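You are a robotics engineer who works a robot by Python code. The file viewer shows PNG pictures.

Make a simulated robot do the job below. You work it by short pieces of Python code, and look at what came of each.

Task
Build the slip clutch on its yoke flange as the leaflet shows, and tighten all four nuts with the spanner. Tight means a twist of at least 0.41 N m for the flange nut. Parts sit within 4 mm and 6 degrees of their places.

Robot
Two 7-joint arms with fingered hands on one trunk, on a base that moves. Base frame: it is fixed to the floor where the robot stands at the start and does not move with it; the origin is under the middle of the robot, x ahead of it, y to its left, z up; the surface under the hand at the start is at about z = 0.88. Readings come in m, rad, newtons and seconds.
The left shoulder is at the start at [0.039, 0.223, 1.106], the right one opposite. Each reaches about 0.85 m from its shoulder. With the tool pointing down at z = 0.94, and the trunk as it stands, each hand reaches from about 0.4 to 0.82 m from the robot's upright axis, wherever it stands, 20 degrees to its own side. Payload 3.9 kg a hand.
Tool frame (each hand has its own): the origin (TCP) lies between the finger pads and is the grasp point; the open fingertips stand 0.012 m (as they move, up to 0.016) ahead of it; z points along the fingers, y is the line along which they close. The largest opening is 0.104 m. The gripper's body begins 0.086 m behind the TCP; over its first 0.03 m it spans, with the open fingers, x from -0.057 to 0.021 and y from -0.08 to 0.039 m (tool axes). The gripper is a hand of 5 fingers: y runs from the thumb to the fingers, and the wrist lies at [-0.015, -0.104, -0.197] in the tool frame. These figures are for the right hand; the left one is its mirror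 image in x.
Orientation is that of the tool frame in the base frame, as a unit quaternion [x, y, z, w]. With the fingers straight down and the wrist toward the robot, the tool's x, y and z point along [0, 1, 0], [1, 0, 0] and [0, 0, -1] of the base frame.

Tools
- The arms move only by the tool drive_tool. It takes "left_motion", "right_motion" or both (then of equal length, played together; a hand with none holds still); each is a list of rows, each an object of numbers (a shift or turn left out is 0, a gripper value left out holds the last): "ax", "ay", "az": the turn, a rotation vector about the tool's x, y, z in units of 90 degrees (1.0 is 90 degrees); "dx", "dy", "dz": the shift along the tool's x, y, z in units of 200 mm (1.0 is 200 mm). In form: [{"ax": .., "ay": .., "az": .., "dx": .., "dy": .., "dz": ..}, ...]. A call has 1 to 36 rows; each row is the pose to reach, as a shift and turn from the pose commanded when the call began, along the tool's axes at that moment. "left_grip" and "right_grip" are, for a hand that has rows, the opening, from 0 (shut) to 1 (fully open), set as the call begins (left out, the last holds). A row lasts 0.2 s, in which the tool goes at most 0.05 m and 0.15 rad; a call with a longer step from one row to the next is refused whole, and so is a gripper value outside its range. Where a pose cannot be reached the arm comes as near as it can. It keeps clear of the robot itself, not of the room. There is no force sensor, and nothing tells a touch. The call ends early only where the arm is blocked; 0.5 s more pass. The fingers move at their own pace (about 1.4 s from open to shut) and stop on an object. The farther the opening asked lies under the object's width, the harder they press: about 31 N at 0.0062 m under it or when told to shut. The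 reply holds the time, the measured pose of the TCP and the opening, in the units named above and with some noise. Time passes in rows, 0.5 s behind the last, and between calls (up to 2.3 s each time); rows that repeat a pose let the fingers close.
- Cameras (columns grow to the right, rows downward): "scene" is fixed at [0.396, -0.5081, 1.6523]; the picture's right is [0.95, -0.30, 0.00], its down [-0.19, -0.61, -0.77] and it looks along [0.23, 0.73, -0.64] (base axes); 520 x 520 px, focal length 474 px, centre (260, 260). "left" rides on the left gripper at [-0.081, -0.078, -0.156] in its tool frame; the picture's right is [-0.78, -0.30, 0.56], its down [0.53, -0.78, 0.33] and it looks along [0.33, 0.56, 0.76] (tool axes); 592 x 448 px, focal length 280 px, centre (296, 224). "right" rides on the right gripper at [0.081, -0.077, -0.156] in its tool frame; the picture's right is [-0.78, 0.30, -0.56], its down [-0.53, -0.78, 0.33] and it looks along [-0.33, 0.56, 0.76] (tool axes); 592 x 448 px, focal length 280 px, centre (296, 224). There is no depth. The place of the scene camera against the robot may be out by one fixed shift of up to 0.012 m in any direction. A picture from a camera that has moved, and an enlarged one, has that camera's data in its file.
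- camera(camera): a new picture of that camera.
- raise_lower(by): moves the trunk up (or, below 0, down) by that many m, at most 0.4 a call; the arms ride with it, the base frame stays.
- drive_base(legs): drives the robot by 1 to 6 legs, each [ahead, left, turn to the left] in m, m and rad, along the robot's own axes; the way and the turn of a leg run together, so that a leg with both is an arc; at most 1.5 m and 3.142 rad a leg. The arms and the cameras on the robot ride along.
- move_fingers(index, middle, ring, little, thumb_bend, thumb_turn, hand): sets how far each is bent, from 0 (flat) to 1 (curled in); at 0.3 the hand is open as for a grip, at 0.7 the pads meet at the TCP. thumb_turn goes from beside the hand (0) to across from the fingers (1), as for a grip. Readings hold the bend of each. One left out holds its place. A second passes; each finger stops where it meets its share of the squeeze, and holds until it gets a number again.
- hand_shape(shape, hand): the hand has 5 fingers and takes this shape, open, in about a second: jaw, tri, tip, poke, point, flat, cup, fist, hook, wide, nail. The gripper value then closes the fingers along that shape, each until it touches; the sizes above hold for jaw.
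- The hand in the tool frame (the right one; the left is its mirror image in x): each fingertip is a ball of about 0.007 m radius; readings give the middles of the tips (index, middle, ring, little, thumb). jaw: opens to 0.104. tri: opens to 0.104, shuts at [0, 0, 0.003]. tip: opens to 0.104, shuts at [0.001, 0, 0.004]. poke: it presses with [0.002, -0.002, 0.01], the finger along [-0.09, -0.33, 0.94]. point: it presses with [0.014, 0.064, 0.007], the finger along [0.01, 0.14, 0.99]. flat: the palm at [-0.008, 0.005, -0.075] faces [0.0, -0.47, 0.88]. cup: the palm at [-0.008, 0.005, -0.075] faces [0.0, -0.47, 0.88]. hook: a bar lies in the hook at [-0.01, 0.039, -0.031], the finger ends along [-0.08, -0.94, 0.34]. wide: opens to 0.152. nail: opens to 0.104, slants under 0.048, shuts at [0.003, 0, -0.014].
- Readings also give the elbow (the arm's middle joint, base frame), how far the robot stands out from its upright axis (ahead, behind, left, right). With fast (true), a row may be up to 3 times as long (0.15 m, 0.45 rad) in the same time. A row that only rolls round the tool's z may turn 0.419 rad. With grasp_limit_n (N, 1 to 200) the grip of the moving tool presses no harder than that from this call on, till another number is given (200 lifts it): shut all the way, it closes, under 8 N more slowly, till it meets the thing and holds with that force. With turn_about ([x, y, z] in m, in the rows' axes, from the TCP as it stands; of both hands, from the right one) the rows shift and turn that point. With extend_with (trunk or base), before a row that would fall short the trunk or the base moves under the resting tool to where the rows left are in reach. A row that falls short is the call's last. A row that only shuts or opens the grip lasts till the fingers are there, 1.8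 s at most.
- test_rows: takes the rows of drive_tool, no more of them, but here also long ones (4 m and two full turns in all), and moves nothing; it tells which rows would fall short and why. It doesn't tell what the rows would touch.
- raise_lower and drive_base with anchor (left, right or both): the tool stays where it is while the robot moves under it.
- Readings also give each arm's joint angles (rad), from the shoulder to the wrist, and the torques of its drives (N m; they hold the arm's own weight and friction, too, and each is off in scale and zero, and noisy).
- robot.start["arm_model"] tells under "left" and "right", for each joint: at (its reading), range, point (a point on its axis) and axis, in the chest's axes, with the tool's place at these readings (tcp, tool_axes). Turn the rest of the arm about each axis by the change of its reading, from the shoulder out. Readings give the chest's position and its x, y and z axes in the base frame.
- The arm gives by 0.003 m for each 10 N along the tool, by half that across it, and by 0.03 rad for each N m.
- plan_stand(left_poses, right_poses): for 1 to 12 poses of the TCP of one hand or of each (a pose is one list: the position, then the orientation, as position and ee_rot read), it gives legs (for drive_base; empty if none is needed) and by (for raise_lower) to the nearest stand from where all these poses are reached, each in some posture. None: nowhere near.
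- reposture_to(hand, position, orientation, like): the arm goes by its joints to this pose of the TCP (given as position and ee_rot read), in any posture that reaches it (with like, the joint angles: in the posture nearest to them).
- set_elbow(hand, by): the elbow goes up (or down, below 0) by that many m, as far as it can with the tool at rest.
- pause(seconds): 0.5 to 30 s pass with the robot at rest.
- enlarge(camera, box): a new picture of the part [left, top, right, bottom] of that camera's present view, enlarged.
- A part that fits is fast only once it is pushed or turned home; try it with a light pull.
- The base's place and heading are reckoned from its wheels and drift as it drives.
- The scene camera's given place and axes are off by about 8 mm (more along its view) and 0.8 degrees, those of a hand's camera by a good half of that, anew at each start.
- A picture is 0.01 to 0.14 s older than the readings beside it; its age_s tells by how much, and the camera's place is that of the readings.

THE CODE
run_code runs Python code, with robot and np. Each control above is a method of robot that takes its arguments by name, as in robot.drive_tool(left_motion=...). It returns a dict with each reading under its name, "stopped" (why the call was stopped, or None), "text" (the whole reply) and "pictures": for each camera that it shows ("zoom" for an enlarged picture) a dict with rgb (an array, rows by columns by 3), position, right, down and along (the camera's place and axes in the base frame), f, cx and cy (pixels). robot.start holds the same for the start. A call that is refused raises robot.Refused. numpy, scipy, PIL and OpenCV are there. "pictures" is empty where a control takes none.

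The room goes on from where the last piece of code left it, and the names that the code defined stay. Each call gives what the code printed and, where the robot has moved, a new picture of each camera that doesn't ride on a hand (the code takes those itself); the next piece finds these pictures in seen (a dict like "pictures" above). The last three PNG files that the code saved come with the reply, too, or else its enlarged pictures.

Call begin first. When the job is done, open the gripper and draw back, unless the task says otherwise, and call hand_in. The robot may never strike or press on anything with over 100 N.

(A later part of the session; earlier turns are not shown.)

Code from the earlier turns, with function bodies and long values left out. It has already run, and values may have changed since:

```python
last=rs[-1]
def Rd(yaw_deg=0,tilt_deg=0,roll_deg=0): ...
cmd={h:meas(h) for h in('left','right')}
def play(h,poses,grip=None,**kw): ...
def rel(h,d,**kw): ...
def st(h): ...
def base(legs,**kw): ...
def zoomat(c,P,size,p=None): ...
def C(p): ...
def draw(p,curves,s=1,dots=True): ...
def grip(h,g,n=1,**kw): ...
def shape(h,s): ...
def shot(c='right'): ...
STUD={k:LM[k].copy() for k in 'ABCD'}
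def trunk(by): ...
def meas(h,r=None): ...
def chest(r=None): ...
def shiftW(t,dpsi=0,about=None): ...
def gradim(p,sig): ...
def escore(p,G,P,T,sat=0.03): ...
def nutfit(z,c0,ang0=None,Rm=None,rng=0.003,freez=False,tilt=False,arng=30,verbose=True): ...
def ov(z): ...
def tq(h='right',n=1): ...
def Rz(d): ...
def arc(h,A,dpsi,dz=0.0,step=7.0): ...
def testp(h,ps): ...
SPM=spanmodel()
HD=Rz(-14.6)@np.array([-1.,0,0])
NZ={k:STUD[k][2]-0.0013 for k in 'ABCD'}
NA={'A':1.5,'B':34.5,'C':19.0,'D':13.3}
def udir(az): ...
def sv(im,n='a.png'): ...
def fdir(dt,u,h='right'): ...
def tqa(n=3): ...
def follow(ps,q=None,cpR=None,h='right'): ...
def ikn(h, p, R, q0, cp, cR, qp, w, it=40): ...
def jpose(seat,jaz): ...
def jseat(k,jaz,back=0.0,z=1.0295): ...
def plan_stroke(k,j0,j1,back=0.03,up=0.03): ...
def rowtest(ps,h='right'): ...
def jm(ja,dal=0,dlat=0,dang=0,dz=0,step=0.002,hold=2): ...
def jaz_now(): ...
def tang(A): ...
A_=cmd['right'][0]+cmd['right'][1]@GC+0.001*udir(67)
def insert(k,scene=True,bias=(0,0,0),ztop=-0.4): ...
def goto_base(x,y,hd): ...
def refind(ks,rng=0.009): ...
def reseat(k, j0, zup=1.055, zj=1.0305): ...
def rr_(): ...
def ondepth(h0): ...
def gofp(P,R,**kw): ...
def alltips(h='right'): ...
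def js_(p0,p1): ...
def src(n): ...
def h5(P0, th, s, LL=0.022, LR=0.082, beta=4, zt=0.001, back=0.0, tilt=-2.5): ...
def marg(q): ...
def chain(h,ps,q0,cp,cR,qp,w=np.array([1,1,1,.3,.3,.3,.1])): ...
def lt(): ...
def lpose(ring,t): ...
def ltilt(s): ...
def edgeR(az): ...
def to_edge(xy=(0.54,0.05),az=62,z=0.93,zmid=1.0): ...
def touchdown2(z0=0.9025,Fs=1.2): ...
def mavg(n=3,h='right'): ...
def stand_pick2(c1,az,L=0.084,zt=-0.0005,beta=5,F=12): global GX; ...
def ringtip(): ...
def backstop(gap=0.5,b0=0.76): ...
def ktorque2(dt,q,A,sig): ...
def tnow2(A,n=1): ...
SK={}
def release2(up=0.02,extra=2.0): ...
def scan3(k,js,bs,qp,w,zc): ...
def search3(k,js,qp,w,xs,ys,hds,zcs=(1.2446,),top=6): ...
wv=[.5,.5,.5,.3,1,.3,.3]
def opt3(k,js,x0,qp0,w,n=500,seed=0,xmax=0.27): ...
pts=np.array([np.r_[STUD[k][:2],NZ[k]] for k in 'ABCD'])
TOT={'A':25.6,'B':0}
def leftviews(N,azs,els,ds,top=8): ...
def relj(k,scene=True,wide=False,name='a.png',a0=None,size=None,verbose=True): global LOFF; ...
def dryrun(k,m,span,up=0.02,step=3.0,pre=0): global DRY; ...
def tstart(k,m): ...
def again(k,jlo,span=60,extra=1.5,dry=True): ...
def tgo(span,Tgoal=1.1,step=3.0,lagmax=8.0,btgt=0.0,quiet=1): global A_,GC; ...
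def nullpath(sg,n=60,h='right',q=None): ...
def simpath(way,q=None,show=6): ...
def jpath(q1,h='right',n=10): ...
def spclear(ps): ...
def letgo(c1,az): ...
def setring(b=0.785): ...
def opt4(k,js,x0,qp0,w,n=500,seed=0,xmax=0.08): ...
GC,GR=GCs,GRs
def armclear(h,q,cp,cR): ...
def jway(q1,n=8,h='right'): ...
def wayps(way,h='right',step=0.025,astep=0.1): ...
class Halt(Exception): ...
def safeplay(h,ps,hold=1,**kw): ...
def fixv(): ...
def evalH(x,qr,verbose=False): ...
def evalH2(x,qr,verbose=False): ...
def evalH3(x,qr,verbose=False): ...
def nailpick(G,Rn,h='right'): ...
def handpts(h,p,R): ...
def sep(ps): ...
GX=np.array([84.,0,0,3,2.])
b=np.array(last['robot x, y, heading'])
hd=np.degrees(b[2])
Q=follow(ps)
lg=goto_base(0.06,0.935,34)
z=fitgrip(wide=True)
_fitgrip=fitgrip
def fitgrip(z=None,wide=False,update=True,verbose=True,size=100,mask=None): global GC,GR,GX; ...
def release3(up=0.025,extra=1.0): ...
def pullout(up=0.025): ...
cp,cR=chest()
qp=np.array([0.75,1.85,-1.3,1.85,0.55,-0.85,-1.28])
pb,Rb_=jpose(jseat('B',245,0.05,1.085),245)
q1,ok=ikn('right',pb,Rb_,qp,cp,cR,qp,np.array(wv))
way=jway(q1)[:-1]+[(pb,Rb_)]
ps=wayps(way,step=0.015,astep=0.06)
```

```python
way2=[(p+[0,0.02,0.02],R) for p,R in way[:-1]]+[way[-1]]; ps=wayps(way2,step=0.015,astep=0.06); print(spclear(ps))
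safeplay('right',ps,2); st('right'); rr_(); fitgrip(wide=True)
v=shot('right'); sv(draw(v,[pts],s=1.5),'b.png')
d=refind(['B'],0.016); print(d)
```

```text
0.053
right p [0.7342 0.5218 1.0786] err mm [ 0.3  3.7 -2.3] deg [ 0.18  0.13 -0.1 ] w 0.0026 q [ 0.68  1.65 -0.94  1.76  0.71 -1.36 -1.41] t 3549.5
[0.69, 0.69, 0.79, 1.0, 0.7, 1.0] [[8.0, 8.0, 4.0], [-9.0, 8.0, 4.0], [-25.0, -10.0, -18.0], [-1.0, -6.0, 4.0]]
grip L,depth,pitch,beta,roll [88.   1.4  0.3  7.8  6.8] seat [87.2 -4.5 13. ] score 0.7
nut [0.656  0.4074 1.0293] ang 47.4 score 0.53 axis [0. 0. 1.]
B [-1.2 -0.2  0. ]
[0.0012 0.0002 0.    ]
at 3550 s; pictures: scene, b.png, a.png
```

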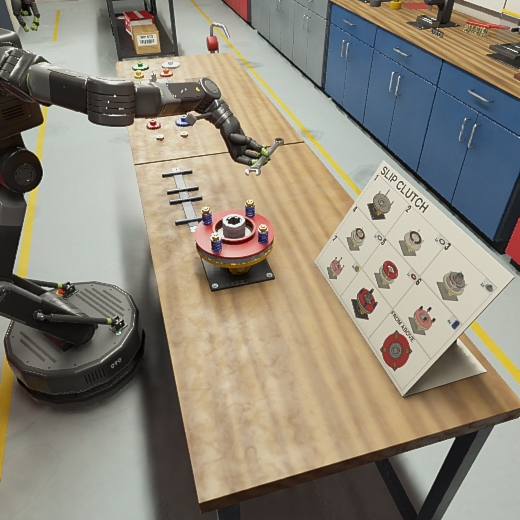

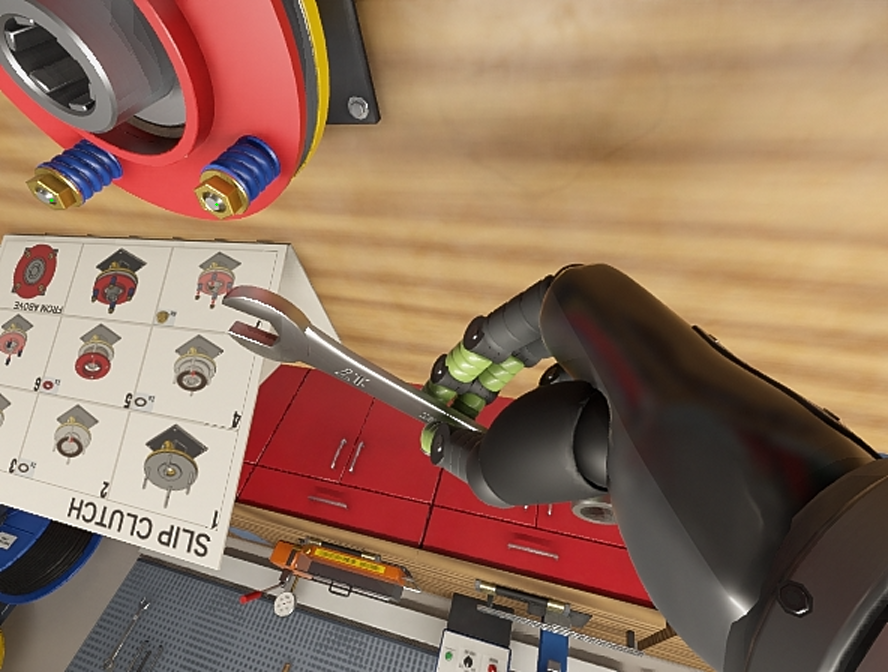

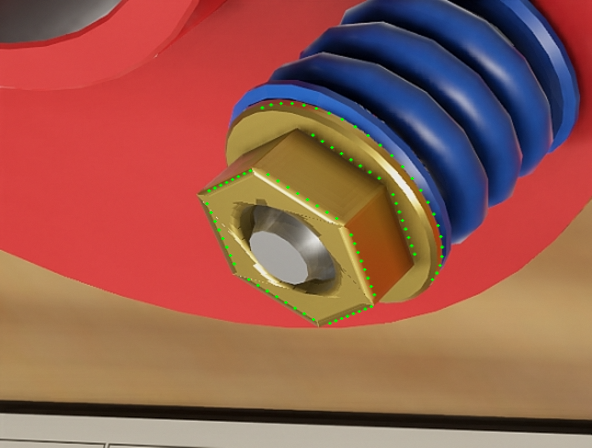

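```python
shiftW([0.0012,0.0002,0]); NA['B']=47.4; LOFF=np.zeros(3)
print(rowtest(plan_stroke('B',227.4,196))[:200].split('right fingertips')[0])
reseat('B',227.4); m=relj('B',wide=True); dryrun('B',m,30); m=insert('B',scene=True); print(m); rr_()
```

```text
right hand would fall short: row 12 (row 12: the arm is stretched; short by 0.016 m and 0.0 rad; the last pose is in reach with the trunk moved by -0.1 m; with extend_with the robot looks for a place 
right p [0.7522 0.4803 1.0244] err mm [ 0.3  2.7 -2.1] deg [-0.03 -0.03 -0.26] w 0.0026 q [ 0.69  1.42 -0.91  1.38  0.67 -1.46 -1.38] t 3552.6
grip L,depth,pitch,beta,roll [87.2 -0.1  0.3  8.3  6.8] seat [86.3 -4.5 12.1] score 0.64
 wrist: along 32.2 lat -4.2 jaw top rel nut top -0.7 | jaw az -130.1 nut 47.2 dang -2.7 normal [0.001 0.003 1.   ] nut [0.6572 0.408  1.0293]
 both : along 33.4 lat -1.5 jaw top rel nut top 1.0 | 2nd jaw az -132.3 nut 47.8 miss 0.1 ray angle 107
dry 35.1 5.1 resid [0.26 0.44 0.2  0.19 0.04 0.05 0.04] q [ 0.64  1.55 -0.91  1.48  0.76 -1.42 -1.35] [ 1.04  1.16 -0.96  0.71  0.55 -1.62 -1.44] max dq 0.13 at 20.0
grip L,depth,pitch,beta,roll [86.8 -0.7 -0.1  8.5  7.1] seat [85.9 -3.9 11.8] score 0.61
 wrist: along 32.1 lat -3.7 jaw top rel nut top -0.2 | jaw az -130.0 nut 47.3 dang -2.7 normal [-0.01   0.003  1.   ] nut [0.6572 0.4079 1.0293]
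 both : along 33.1 lat -1.4 jaw top rel nut top 1.2 | 2nd jaw az -133.4 nut 47.9 miss 0.1 ray angle 107
grip L,depth,pitch,beta,roll [84.5  0.7  0.7  7.7  7.2] seat [83.8 -5.  11.6] score 0.63
 wrist: along 20.8 lat -1.8 jaw top rel nut top -1.5 | jaw az -132.2 nut 48.0 dang 0.2 normal [0.004 0.009 1.   ] nut [0.659  0.4065 1.0293]
 both : along 21.5 lat -0.1 jaw top rel nut top -0.5 | 2nd jaw az -133.7 nut 47.2 miss 0.1 ray angle 107
grip L,depth,pitch,beta,roll [87.7  0.7  0.6  4.5  5.5] seat [87.4 -4.9  7.3] score 0.66
 wrist: along 12.9 lat 1.5 jaw top rel nut top 1.0 | jaw az -135.8 nut 48.4 dang 4.2 normal [ 0.025 -0.017  1.   ] nut [0.6574 0.4082 1.0293]
 both : along 12.6 lat 0.5 jaw top rel nut top 0.4 | 2nd jaw az -133.9 nut 45.8 miss 0.3 ray angle 107
  push 0.5
grip L,depth,pitch,beta,roll [86.4  1.1  0.9  4.9  6.2] seat [86.1 -5.3  8.1] score 0.66
 wrist: along 6.5 lat -0.1 jaw top rel nut top -0.2 | jaw az -135.5 nut 46.9 dang 2.3 normal [ 0.022 -0.005  1.   ] nut [0.6575 0.4076 1.0293]
 both : along 6.6 lat 0.4 jaw top rel nut top 0.1 | 2nd jaw az -134.0 nut 46.7 miss 0.3 ray angle 107
  push 0.4
grip L,depth,pitch,beta,roll [86.9  0.6  0.2  4.5  7. ] seat [86.7 -4.3  7.1] score 0.72
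 wrist: along 2.2 lat -0.9 jaw top rel nut top 0.0 | jaw az -136.0 nut 47.6 dang 3.6 normal [0.004 0.004 1.   ] nut [0.6562 0.4097 1.0293]
 both : along 2.6 lat 0.1 jaw top rel nut top 0.7 | 2nd jaw az -134.2 nut 46.1 miss 0.3 ray angle 107
  push 1.7
[np.float64(2.6191041768483365), np.float64(0.1425225346418069), np.float64(0.7454648025905907), np.float64(-135.97341478643898), np.float64(47.605611679290746)]
[0.69, 0.69, 0.79, 1.0, 0.7, 1.0] [[8.0, 8.0, 4.0], [-9.0, 8.0, 4.0], [-25.0, -10.0, -18.0], [-1.0, -6.0, 4.0]]
at 3576 s; pictures: scene, t.png, a.png
```

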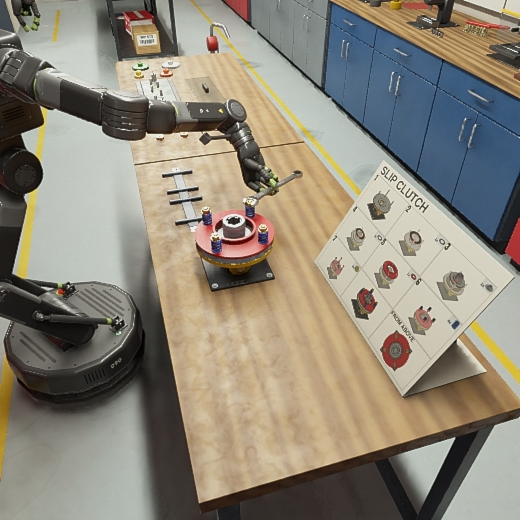

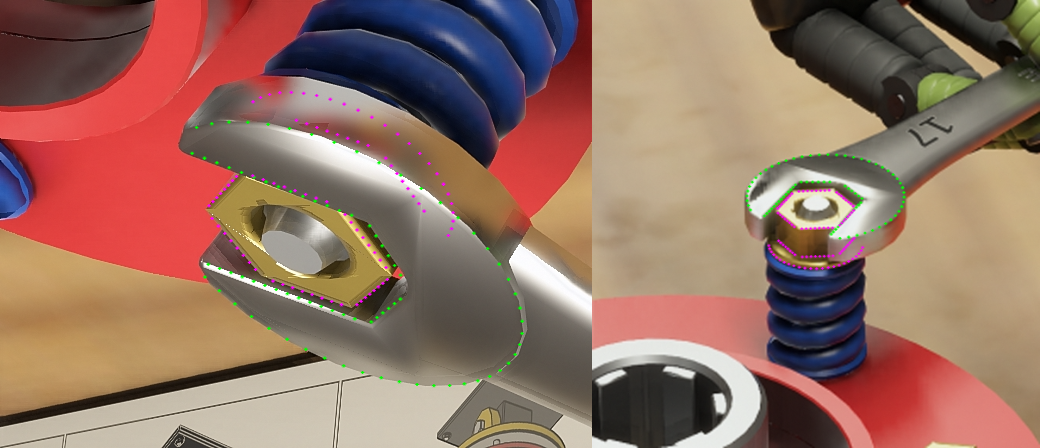

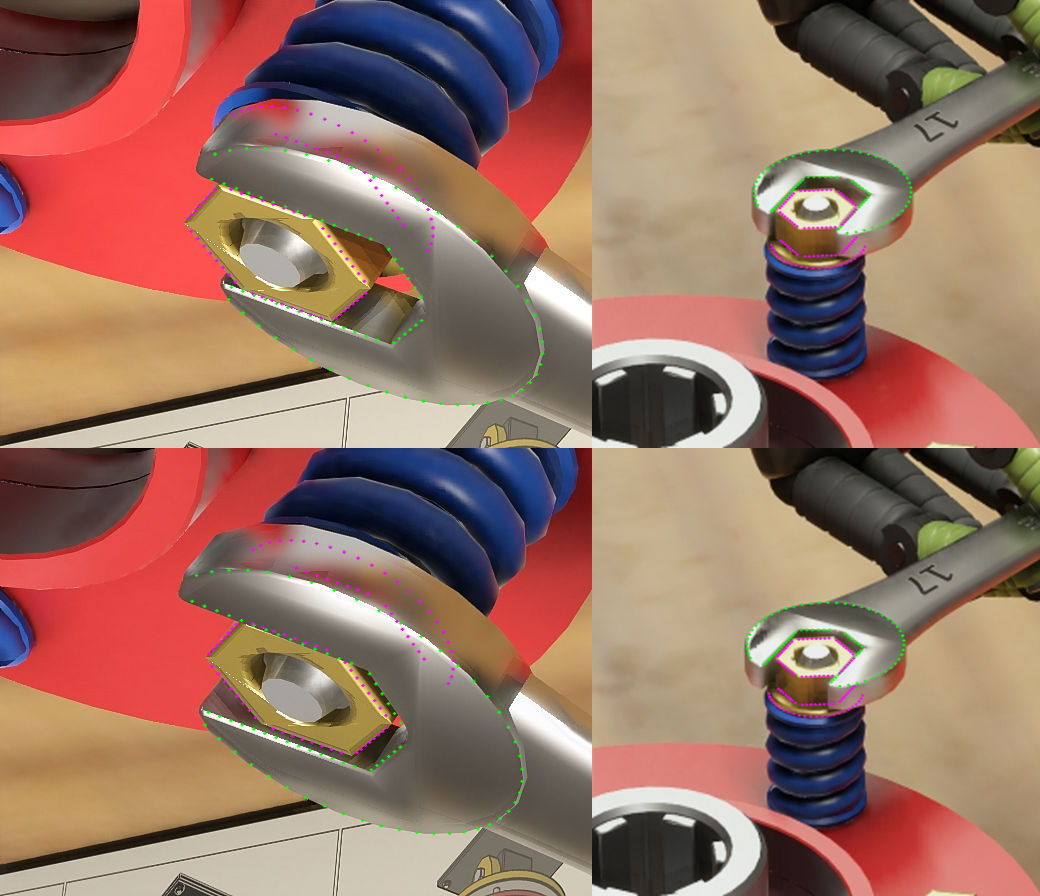

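```python
for j1 in (208,205,202):
    ps=[jpose(jseat('B',j),j) for j in np.linspace(224,j1,5)]+[jpose(jseat('B',j1,0.031),j1),jpose(jseat('B',j1,0.031,1.055),j1)]; print(j1,rowtest(ps)[:120].split('right fingertips')[0])
tstart('B',m); T=tgo(21,1.1,3.0,btgt=4.5,quiet=1)
```

```text
208 every row is in reach

205 every row is in reach

202 every row is in reach

3 nut -2.5 (0.47) T 0.19+-0.10 F 1.8 w [ 2.2  1.2 -0.5] -0.01 def 0.8 lag 0.0 db 0.0 dr 0.0 grip [88.1  0.4  0.2  6.   6.6] ring [-10. -18.] y [ 8.  8. -6.]
6 nut -6.8 (0.51) T 0.29+-0.09 F 1.6 w [ 3.3 -0.9 -1.4] -0.0 def -0.7 lag 1.0 db 0.0 dr -0.2 grip [86.   0.6 -1.4  7.3  7.5] ring [-10. -18.] y [ 8.  8. -6.]
9 nut -9.9 (0.51) T 0.31+-0.09 F 1.7 w [ 3.  -1.2 -1.1] 0.04 def -2.1 lag 0.3 db -0.5 dr -0.2 grip [88.2  0.8  1.1  3.9  7.5] ring [-10. -18.] y [ 8.  8. -6.]
12 nut -13.2 (0.50) T 0.29+-0.09 F 1.9 w [ 2.4 -1.3 -0.1] 0.07 def -0.6 lag 0.1 db -0.5 dr -0.2 grip [86.2  1.   1.6  3.5  7.1] ring [-10. -18.] y [ 8.  8. -6.]
15 nut -16.1 (0.50) T 0.23+-0.09 F 2.2 w [ 2.5 -1.4  0.1] 0.01 def -1.0 lag 0.0 db -0.5 dr -0.2 grip [86.3  1.2  0.9  4.3  7.2] ring [-10. -18.] y [ 8.  8. -6.]
18 nut -18.7 (0.49) T 0.22+-0.09 F 2.2 w [ 2.4 -1.9  0.1] 0.0 def -0.6 lag 0.0 db -0.5 dr -0.2 grip [85.8  1.9  1.5  4.1  7.2] ring [-10. -18.] y [ 8.  8. -6.]
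21 nut -20.9 (0.49) T 0.30+-0.09 F 2.0 w [ 3.  -1.2 -0.6] 0.03 def -0.6 lag 0.0 db -0.5 dr -0.2 grip [85.4 -0.2  1.   4.3  6.8] ring [-10. -18.] y [ 8.  8. -6.]
END nut turned -20.9 now 26.7 T 0.25+-0.08 F 2.0 [ 3.09 -1.91 -0.42 -0.03  0.1   0.06]
at 3583 s; pictures: scene, b.png
```

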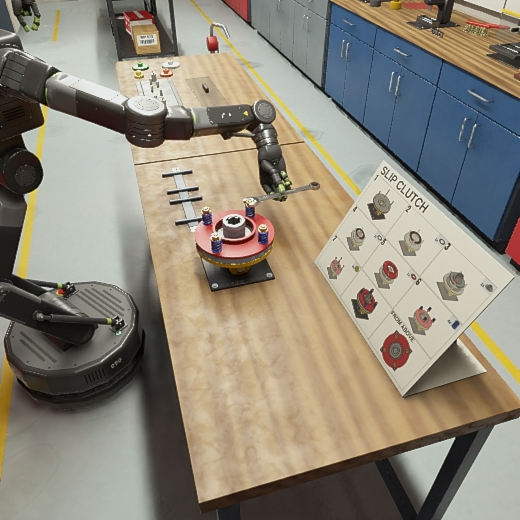

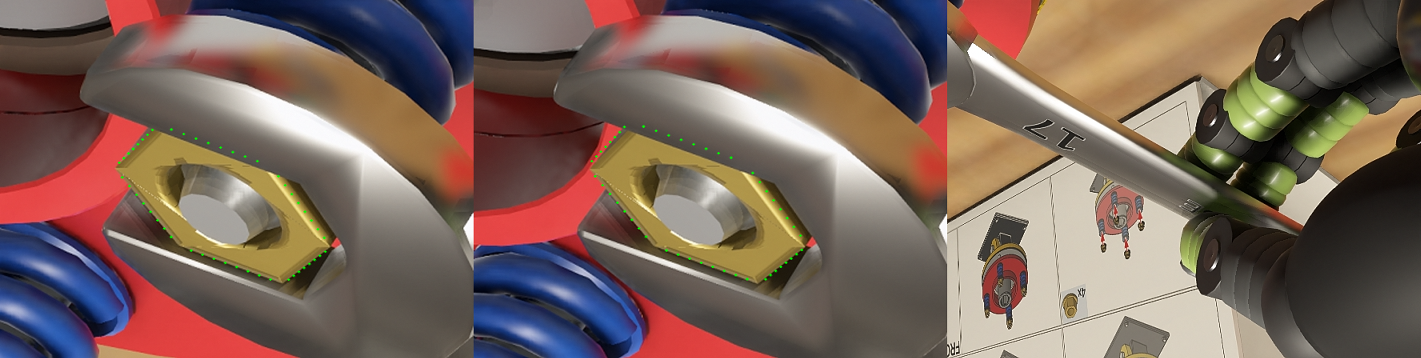

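```python
TOT['B']+=20.9; release3(0.025,extra=2.5); st('right')
```

```text
back 2.5 err [ 0.3 -2.1 -2.5]
grip L,depth,pitch,beta,roll [86.2  1.4  1.5  3.9  7.5] seat [85.9 -6.3  6.9] score 0.74
out 1.6 pull 0.1 side 0.6 | out 3.2 pull 0.6 side 0.7 | out 4.8 pull 0.1 side 0.5 | out 6.4 pull 0.3 side 0.6 | out 8.0 pull 0.9 side 1.0 | out 9.6 pull 0.7 side 0.6 | out 11.2 pull 0.3 side 0.6 | out 12.8 pull 0.8 side 0.6 | out 14.4 pull 0.3 side 0.4 | 
grip L,depth,pitch,beta,roll [88.   0.2  1.3  4.2  7. ] seat [87.7 -5.9  6.3] score 0.69
 wrist: along 15.5 lat 2.2 jaw top rel nut top 1.9 | jaw az -154.2 nut 28.1 dang 2.3 normal [0.025 0.008 1.   ] nut [0.6566 0.4064 1.0293]
 both : along 14.9 lat 0.4 jaw top rel nut top 0.8 | 2nd jaw az -151.4 nut 27.4 miss 0.1 ray angle 115
[0.69, 0.69, 0.79, 1.0, 0.7, 1.0] [[8.0, 8.0, 4.0], [-9.0, 8.0, 4.0], [-25.0, -10.0, -18.0], [-1.0, -6.0, 4.0]]
grip L,depth,pitch,beta,roll [85.3  1.4  1.3  3.8  6.9] seat [85.  -6.   6.7] score 0.67
nut [0.6581 0.4097 1.0293] ang 27.6 score 0.61 axis [0. 0. 1.]
right p [0.7706 0.4409 1.0486] err mm [ 0.5  2.9 -1.3] deg [ 0.15 -0.02  0.01] w 0.0026 q [ 1.    1.18 -0.92  0.86  0.54 -1.61 -1.48] t 3593.8
at 3594 s; pictures: scene, b.png, a.png
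```

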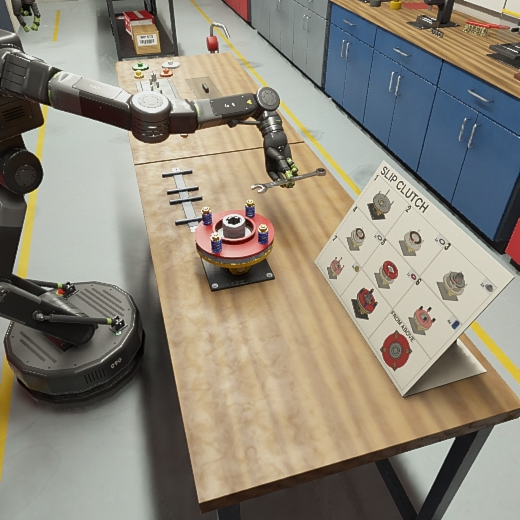

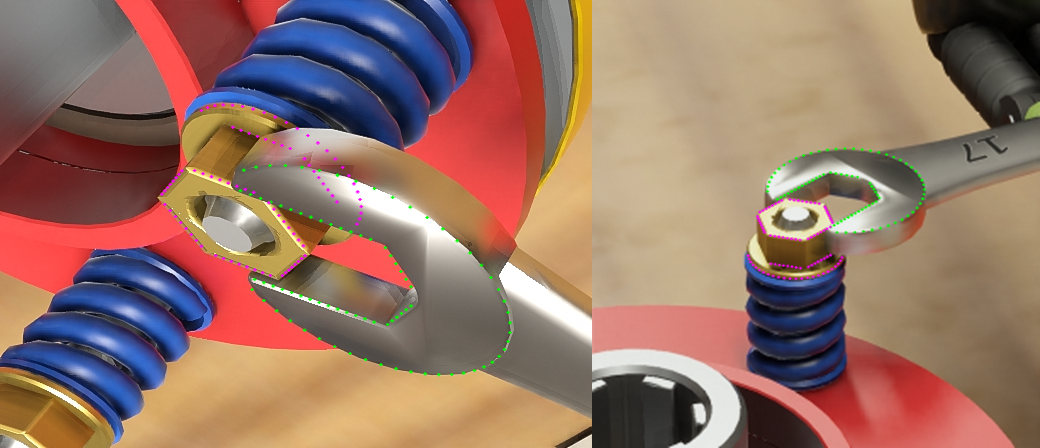

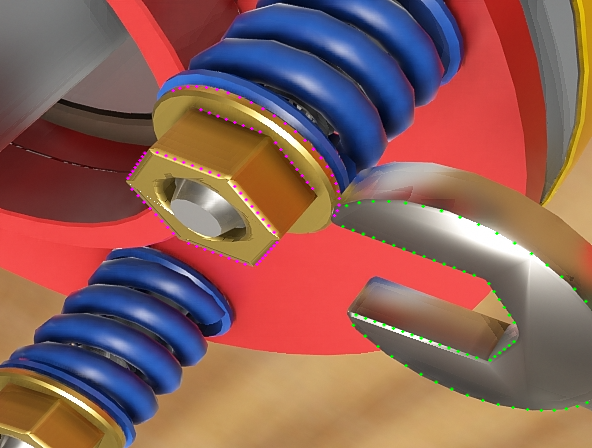

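```python
j0=240+NA['B']; print(j0,rowtest([jpose(jseat('B',j,0.031,1.055),j) for j in np.linspace(210,j0,6)]+plan_stroke('B',j0,206))[:150].split('right fingertips')[0])
reseat('B',j0); m=relj('B',wide=True); dryrun('B',m,62); m=insert('B',scene=True); print(m); rr_()
```

```text
267.5609912082623 every row is in reach

right p [0.683  0.5223 1.026 ] err mm [ 0.4  0.7 -0.7] deg [ 0.13  0.09 -0.23] w 0.0027 q [ 0.6   1.95 -1.26  2.    0.53 -0.75 -1.3 ] t 3598.8
grip L,depth,pitch,beta,roll [85.6 -0.7  1.   5.8  7.8] seat [85.2 -5.5  7.5] score 0.63
 wrist: along 32.6 lat -3.7 jaw top rel nut top -0.0 | jaw az -91.0 nut 26.6 dang -2.4 normal [ 0.001 -0.011  1.   ] nut [0.6552 0.4074 1.0293]
 both : along 33.2 lat -2.0 jaw top rel nut top 1.0 | 2nd jaw az -92.0 nut 27.7 miss 0.3 ray angle 79
dry 73.8 10.8 resid [0.38 0.31 0.16 0.14 0.04 0.06 0.03] q [ 0.56  2.03 -1.26  1.96  0.59 -0.64 -1.34] [ 0.79  1.29 -0.78  1.03  0.62 -1.62 -1.4 ] max dq 0.07 at 11.0
grip L,depth,pitch,beta,roll [87.3 -0.1  1.1  5.   7.8] seat [86.9 -5.6  7.1] score 0.66
 wrist: along 33.0 lat -2.7 jaw top rel nut top -0.7 | jaw az -91.6 nut 26.0 dang -2.4 normal [-0.003 -0.011  1.   ] nut [0.6543 0.4074 1.0293]
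 both : along 33.6 lat -1.2 jaw top rel nut top 0.4 | 2nd jaw az -90.2 nut 24.7 miss 0.2 ray angle 79
grip L,depth,pitch,beta,roll [86.5  1.4  1.9  3.6  7.3] seat [86.2 -6.8  6.4] score 0.69
 wrist: along 22.1 lat 0.5 jaw top rel nut top 0.4 | jaw az -94.6 nut 27.0 dang 1.6 normal [0.013 0.003 1.   ] nut [0.655  0.4069 1.0293]
 both : along 21.9 lat -0.1 jaw top rel nut top 0.1 | 2nd jaw az -94.1 nut 24.4 miss 0.1 ray angle 80
grip L,depth,pitch,beta,roll [87.3  1.3  2.6  0.4  6.2] seat [87.  -7.9  1.6] score 0.63
 wrist: along 13.5 lat 4.7 jaw top rel nut top 2.9 | jaw az -97.7 nut 26.9 dang 4.6 normal [0.04  0.012 0.999] nut [0.6554 0.4082 1.0293]
 both : along 12.6 lat 1.5 jaw top rel nut top 1.0 | 2nd jaw az -96.1 nut 24.8 miss 0.2 ray angle 80
  push 0.1
grip L,depth,pitch,beta,roll [87.2  2.3  2.3  3.6  7.2] seat [86.9 -7.5  7.5] score 0.63
 wrist: along 7.8 lat 2.0 jaw top rel nut top 0.2 | jaw az -94.3 nut 27.5 dang 1.8 normal [0.018 0.01  1.   ] nut [0.6561 0.4073 1.0293]
 both : along 7.3 lat 0.4 jaw top rel nut top -0.8 | 2nd jaw az -92.1 nut 29.0 miss 0.1 ray angle 79
  push 0.1
grip L,depth,pitch,beta,roll [86.3  1.4  1.   1.9  7.7] seat [86.2 -5.5  3.9] score 0.56
 wrist: along 1.0 lat -0.4 jaw top rel nut top -1.3 | jaw az -96.2 nut 27.1 dang 3.3 normal [ 0.004 -0.006  1.   ] nut [0.6544 0.4081 1.0293]
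 both : along 1.1 lat 0.2 jaw top rel nut top -0.9 | 2nd jaw az -93.4 nut 27.3 miss 0.0 ray angle 79
  push 1.2
[np.float64(1.1237780157952617), np.float64(0.16771784272856366), np.float64(-0.9322922414093178), np.float64(-96.1554556420524), np.float64(27.10440418467707)]
[0.69, 0.69, 0.79, 1.0, 0.7, 1.0] [[8.0, 8.0, 4.0], [-9.0, 8.0, 4.0], [-25.0, -10.0, -18.0], [-1.0, -6.0, 2.0]]
at 3633 s; pictures: scene, t.png, a.png
```

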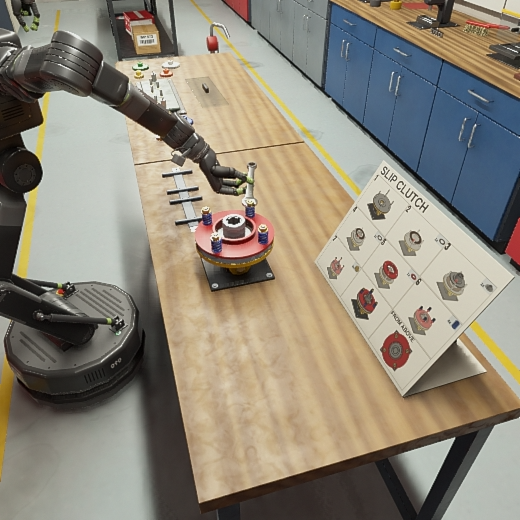

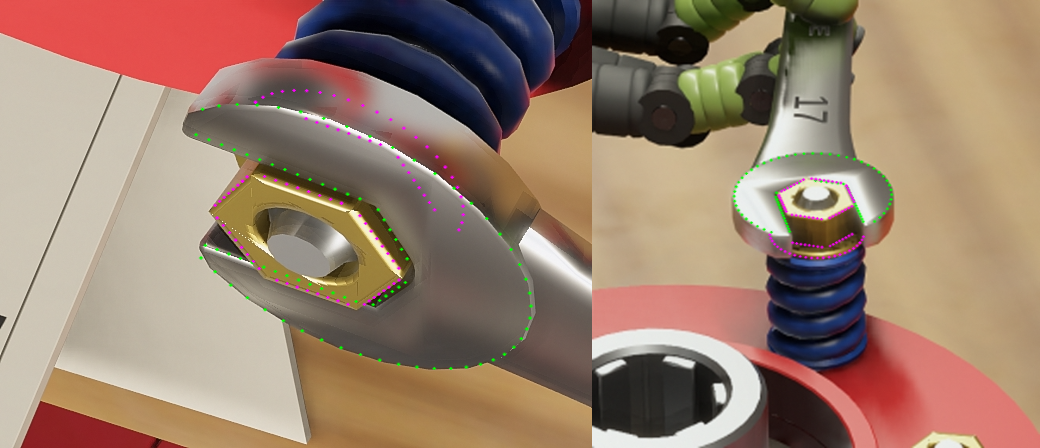

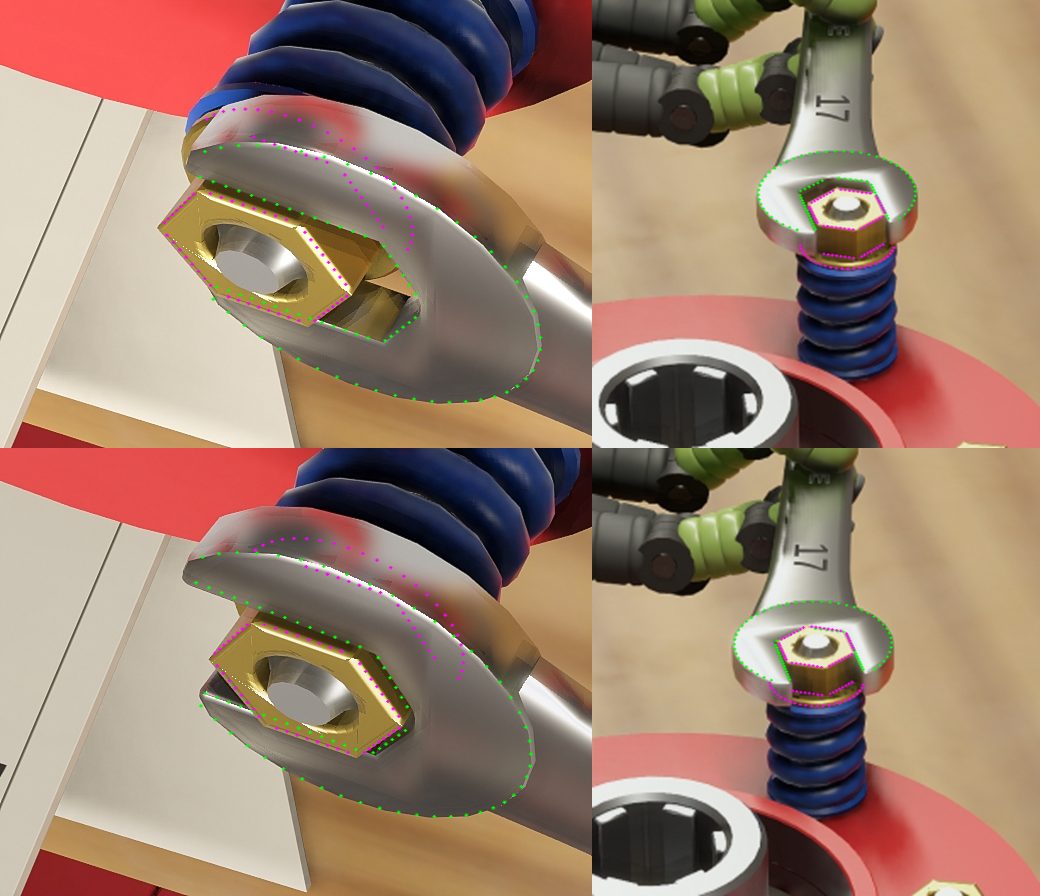

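```python
tstart('B',m); T=tgo(60,1.1,3.0,btgt=3.5,quiet=2)
```

```text
3 nut -1.3 (0.54) T -0.04+-0.11 F 1.9 w [ 0.7 -1.9  0.7] -0.11 def 2.0 lag 0.0 db 0.0 dr 0.0 grip [85.3  0.6  0.7  3.   7.6] ring [-10. -18.] y [ 8.  8. -6.]
6 nut -3.5 (0.54) T 0.08+-0.11 F 1.4 w [ 1.4 -2.6 -0. ] -0.04 def 3.9 lag 1.7 db 0.0 dr 0.0 grip [85.6  0.1  1.5  2.9  8.1] ring [-10. -18.] y [ 8.  8. -6.]
12 nut -9.0 (0.55) T 0.26+-0.11 F 2.2 w [ 3.  -2.2 -0.8] -0.01 def 2.7 lag 2.8 db 0.0 dr 0.3 grip [86.2  0.2  2.6  0.1  8.2] ring [-10. -18.] y [ 8.  8. -6.]
18 nut -16.0 (0.50) T -0.02+-0.10 F 0.7 w [ 0.1 -2.3  0.6] -0.03 def 2.5 lag 1.7 db 1.0 dr 0.4 grip [86.1 -0.1  1.4  5.1  8.7] ring [-10. -18.] y [ 8.  8. -6.]
24 nut -21.7 (0.49) T 0.44+-0.10 F 2.9 w [ 4.9 -3.2 -1.6] -0.0 def 3.1 lag 1.6 db 1.0 dr 0.7 grip [86.4  1.4  1.7  5.7  9.3] ring [-10. -18.] y [ 8.  8. -6.]
30 nut -27.2 (0.54) T 0.19+-0.10 F 1.4 w [ 2.5 -2.5 -0.7] -0.04 def 2.8 lag 2.1 db 1.0 dr 1.3 grip [86.7  0.9  2.   3.   9.3] ring [-10. -18.] y [ 8.  8. -7.]
36 nut -32.0 (0.51) T 0.44+-0.10 F 3.6 w [ 4.3 -2.  -0.4] 0.06 def 3.0 lag 2.4 db 1.0 dr 1.5 grip [84.9  0.6  0.8  5.8  9.6] ring [-10. -18.] y [ 8.  8. -7.]
42 nut -38.2 (0.46) T 0.42+-0.09 F 3.7 w [ 4.3 -2.1 -0.3] 0.04 def 3.8 lag 2.2 db 0.3 dr 1.8 grip [85.  -0.3  1.6  5.3  8.8] ring [-10. -18.] y [ 8.  8. -7.]
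48 nut -44.0 (0.47) T 0.45+-0.09 F 4.3 w [ 5.  -1.8 -0.5] 0.0 def 3.4 lag 2.2 db -0.8 dr 1.8 grip [86.7  0.3  1.2  3.3  9. ] ring [-10. -18.] y [ 8.  8. -7.]
54 nut -49.8 (0.52) T 0.58+-0.09 F 5.0 w [ 6.3 -1.6 -1. ] 0.01 def 3.1 lag 2.4 db -0.8 dr 1.8 grip [84.9  0.9  1.1  3.2  8.7] ring [-10. -18.] y [ 8.  8. -7.]
60 nut -55.3 (0.52) T 0.44+-0.09 F 4.6 w [ 5.9 -2.4 -1. ] -0.08 def 3.4 lag 2.3 db -0.8 dr 1.8 grip [84.9  1.1  1.6  2.2  8. ] ring [-10. -18.] y [ 8.  8. -7.]
END nut turned -55.3 now 31.8 T 0.57+-0.07 F 4.8 [ 6.48 -1.88 -0.84 -0.    0.17 -0.04]
at 3648 s; pictures: scene, b.png
```

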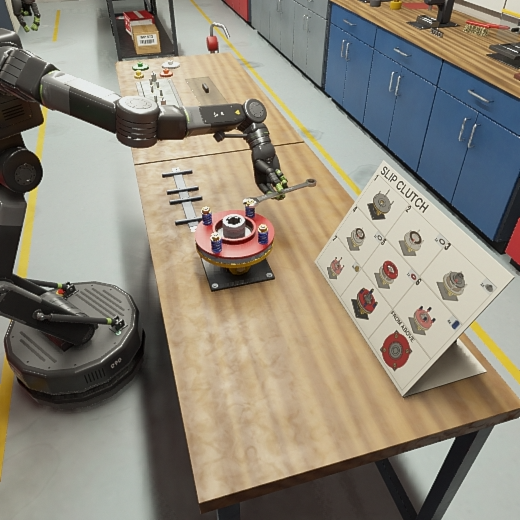

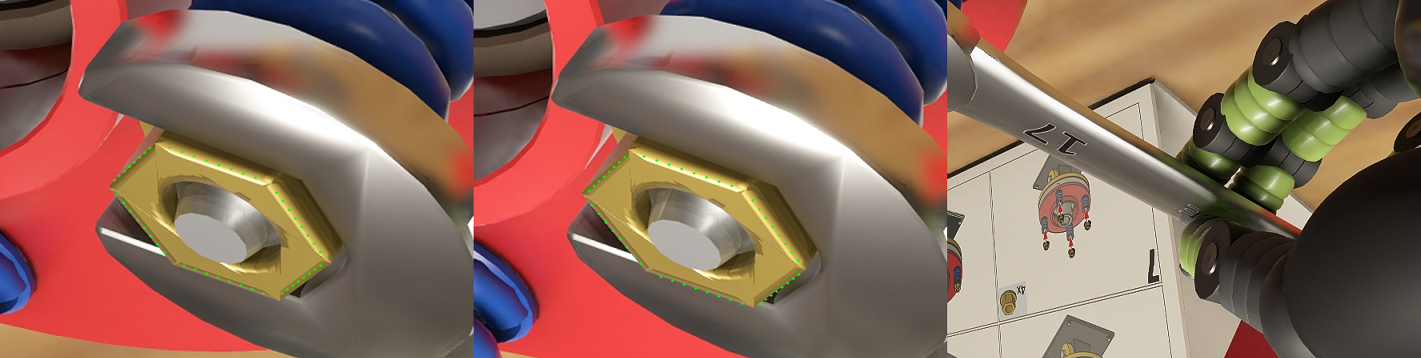

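```python
T=tgo(66,1.1,3.0,btgt=3.5)
if T<0.8:
    TOT['B']+=SK['a0']-NA['B']; release3(0.025,extra=2.0); st('right'); print(TOT)
```

```text
63 nut -58.5 (0.53) T 0.55+-0.09 F 5.2 w [ 7.3 -1.8 -1.9] -0.1 def 2.5 lag 2.5 db -0.8 dr 1.9 grip [85.6 -0.3  1.   2.6  8.6] ring [-10. -18.] y [ 8.  8. -7.]
66 nut -62.2 (0.48) T 0.50+-0.09 F 5.4 w [ 7.3 -1.6 -1.5] -0.15 def 3.6 lag 1.9 db -0.8 dr 1.9 grip [85.4  1.5  2.3  5.   9.4] ring [-10. -18.] y [ 8.  8. -7.]
END nut turned -62.2 now 24.9 T 0.61+-0.07 F 5.2 [ 7.66 -1.49 -1.39 -0.07  0.23 -0.1 ]
back 4.3 err [ 0.2  0.  -2.3]
grip L,depth,pitch,beta,roll [85.4  0.7  2.   3.5  8.8] seat [85.1 -7.   5.5] score 0.55
out 1.6 pull 2.4 side 1.2 | out 3.2 pull 2.6 side 1.3 | out 4.8 pull 2.1 side 1.3 | out 6.4 pull 2.2 side 1.3 | out 8.0 pull 2.5 side 1.6 | out 9.6 pull 2.5 side 1.6 | out 11.2 pull 2.2 side 1.2 | out 12.8 pull 2.1 side 1.4 | out 14.4 pull 2.6 side 1.7 | 
grip L,depth,pitch,beta,roll [83.8  2.7  1.7  4.   8.6] seat [83.5 -6.4  8.1] score 0.7
 wrist: along 12.9 lat -1.6 jaw top rel nut top -1.3 | jaw az -154.8 nut 27.6 dang 2.4 normal [0.011 0.007 1.   ] nut [0.6588 0.4066 1.0293]
 both : along 13.3 lat -0.1 jaw top rel nut top -0.4 | 2nd jaw az -155.0 nut 26.0 miss 0.6 ray angle 113
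[0.69, 0.69, 0.79, 1.0, 0.71, 1.0] [[8.0, 8.0, 4.0], [-9.0, 8.0, 4.0], [-25.0, -10.0, -18.0], [-1.0, -7.0, 2.0]]
grip L,depth,pitch,beta,roll [85.3  0.5  1.1  3.6  7.9] seat [85.1 -5.6  5.3] score 0.65
nut [0.6585 0.4083 1.0293] ang -34.2 score 0.59 axis [0. 0. 1.]
right p [0.7686 0.4353 1.0485] err mm [ 0.3  1.5 -2.2] deg [ 0.39  0.3  -0.07] w 0.0026 q [ 0.95  1.19 -0.84  0.87  0.53 -1.6  -1.49] t 3661.7
{'A': 177.89999999999998, 'B': np.float64(129.04809101042616)}
at 3662 s; pictures: scene, b.png, a.png
```

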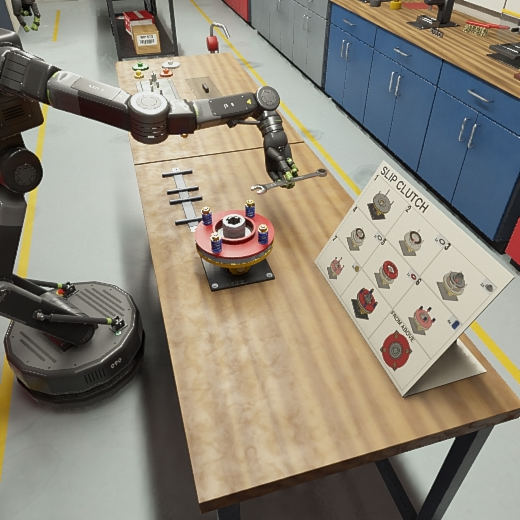

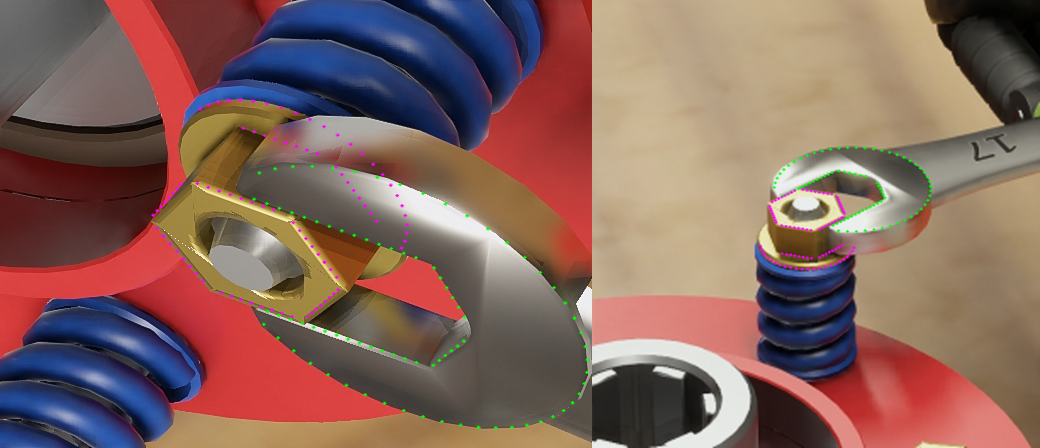

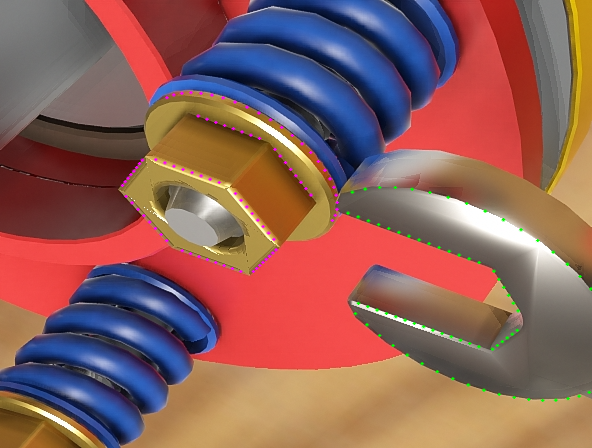

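```python
j0=240+NA['B']; print(j0,rowtest([jpose(jseat('B',j,0.031,1.055),j) for j in np.linspace(210,j0,6)]+plan_stroke('B',j0,204))[:150].split('right fingertips')[0])
reseat('B',j0); m=relj('B',wide=True); dryrun('B',m,64); m=insert('B',scene=True); print(m); rr_()
```

```text
265.7751171546935 every row is in reach

right p [0.6864 0.5209 1.0239] err mm [ 0.6  0.9 -2.8] deg [ 0.16 -0.02 -0.11] w 0.0024 q [ 0.6   1.94 -1.29  1.98  0.5  -0.72 -1.26] t 3666.7
grip L,depth,pitch,beta,roll [85.5  2.1  2.3  3.   8.4] seat [85.2 -7.4  6. ] score 0.66
 wrist: along 31.7 lat -4.0 jaw top rel nut top -1.7 | jaw az -93.3 nut 25.2 dang -1.6 normal [-0.013  0.004  1.   ] nut [0.6564 0.4073 1.0293]
 both : along 32.0 lat -3.1 jaw top rel nut top -1.1 | 2nd jaw az -93.7 nut 25.0 miss 0.0 ray angle 78
dry 73.2 7.2 resid [0.29 0.3  0.14 0.16 0.06 0.05 0.03] q [ 0.57  2.03 -1.28  1.96  0.56 -0.62 -1.3 ] [ 0.85  1.27 -0.82  0.97  0.6  -1.62 -1.38] max dq 0.08 at 10.0
grip L,depth,pitch,beta,roll [87.2  1.7  1.6  3.9  8.7] seat [86.9 -6.4  7.2] score 0.67
 wrist: along 31.9 lat -6.0 jaw top rel nut top -2.9 | jaw az -92.2 nut 25.7 dang -2.1 normal [-0.022 -0.011  1.   ] nut [0.6552 0.4072 1.0293]
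 both : along 32.8 lat -3.1 jaw top rel nut top -1.0 | 2nd jaw az -91.8 nut 24.7 miss 0.2 ray angle 78
grip L,depth,pitch,beta,roll [85.6  0.7  1.5  4.9  8.7] seat [85.2 -6.3  7.5] score 0.67
 wrist: along 21.1 lat 0.1 jaw top rel nut top -0.6 | jaw az -93.2 nut 25.0 dang -1.8 normal [-0.023 -0.012  1.   ] nut [0.6551 0.4074 1.0293]
 both : along 21.8 lat 2.3 jaw top rel nut top 0.7 | 2nd jaw az -94.0 nut 24.1 miss 0.1 ray angle 79
grip L,depth,pitch,beta,roll [86.6 -1.7  1.4  4.4  8.3] seat [86.2 -6.1  4.6] score 0.65
 wrist: along 19.9 lat -1.9 jaw top rel nut top -0.9 | jaw az -94.5 nut 26.6 dang 1.1 normal [-0.017 -0.015  1.   ] nut [0.6536 0.4073 1.0293]
 both : along 20.5 lat -0.0 jaw top rel nut top 0.4 | 2nd jaw az -97.5 nut 25.4 miss 0.2 ray angle 80
grip L,depth,pitch,beta,roll [86.  -1.1  2.1  2.5  7.8] seat [85.8 -7.2  2.2] score 0.64
 wrist: along 13.5 lat 0.7 jaw top rel nut top -0.3 | jaw az -96.2 nut 24.7 dang 0.9 normal [-0.    -0.004  1.   ] nut [0.6544 0.4078 1.0293]
 both : along 13.4 lat 0.3 jaw top rel nut top -0.6 | 2nd jaw az -96.1 nut 24.3 miss 0.1 ray angle 79
  push -0.0
grip L,depth,pitch,beta,roll [84.9  1.2  2.2  2.8  8.6] seat [84.6 -7.2  5. ] score 0.65
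 wrist: along 8.8 lat -2.3 jaw top rel nut top -1.8 | jaw az -95.7 nut 25.5 dang 1.2 normal [-0.013  0.001  1.   ] nut [0.6553 0.4071 1.0293]
 both : along 9.6 lat 0.2 jaw top rel nut top -0.3 | 2nd jaw az -95.4 nut 25.6 miss 0.1 ray angle 79
  push 2.9
blocked
None
[0.69, 0.69, 0.79, 1.0, 0.71, 1.0] [[8.0, 8.0, 4.0], [-9.0, 8.0, 4.0], [-25.0, -10.0, -18.0], [-2.0, -7.0, 2.0]]
at 3702 s; pictures: scene, t.png, a.png
```

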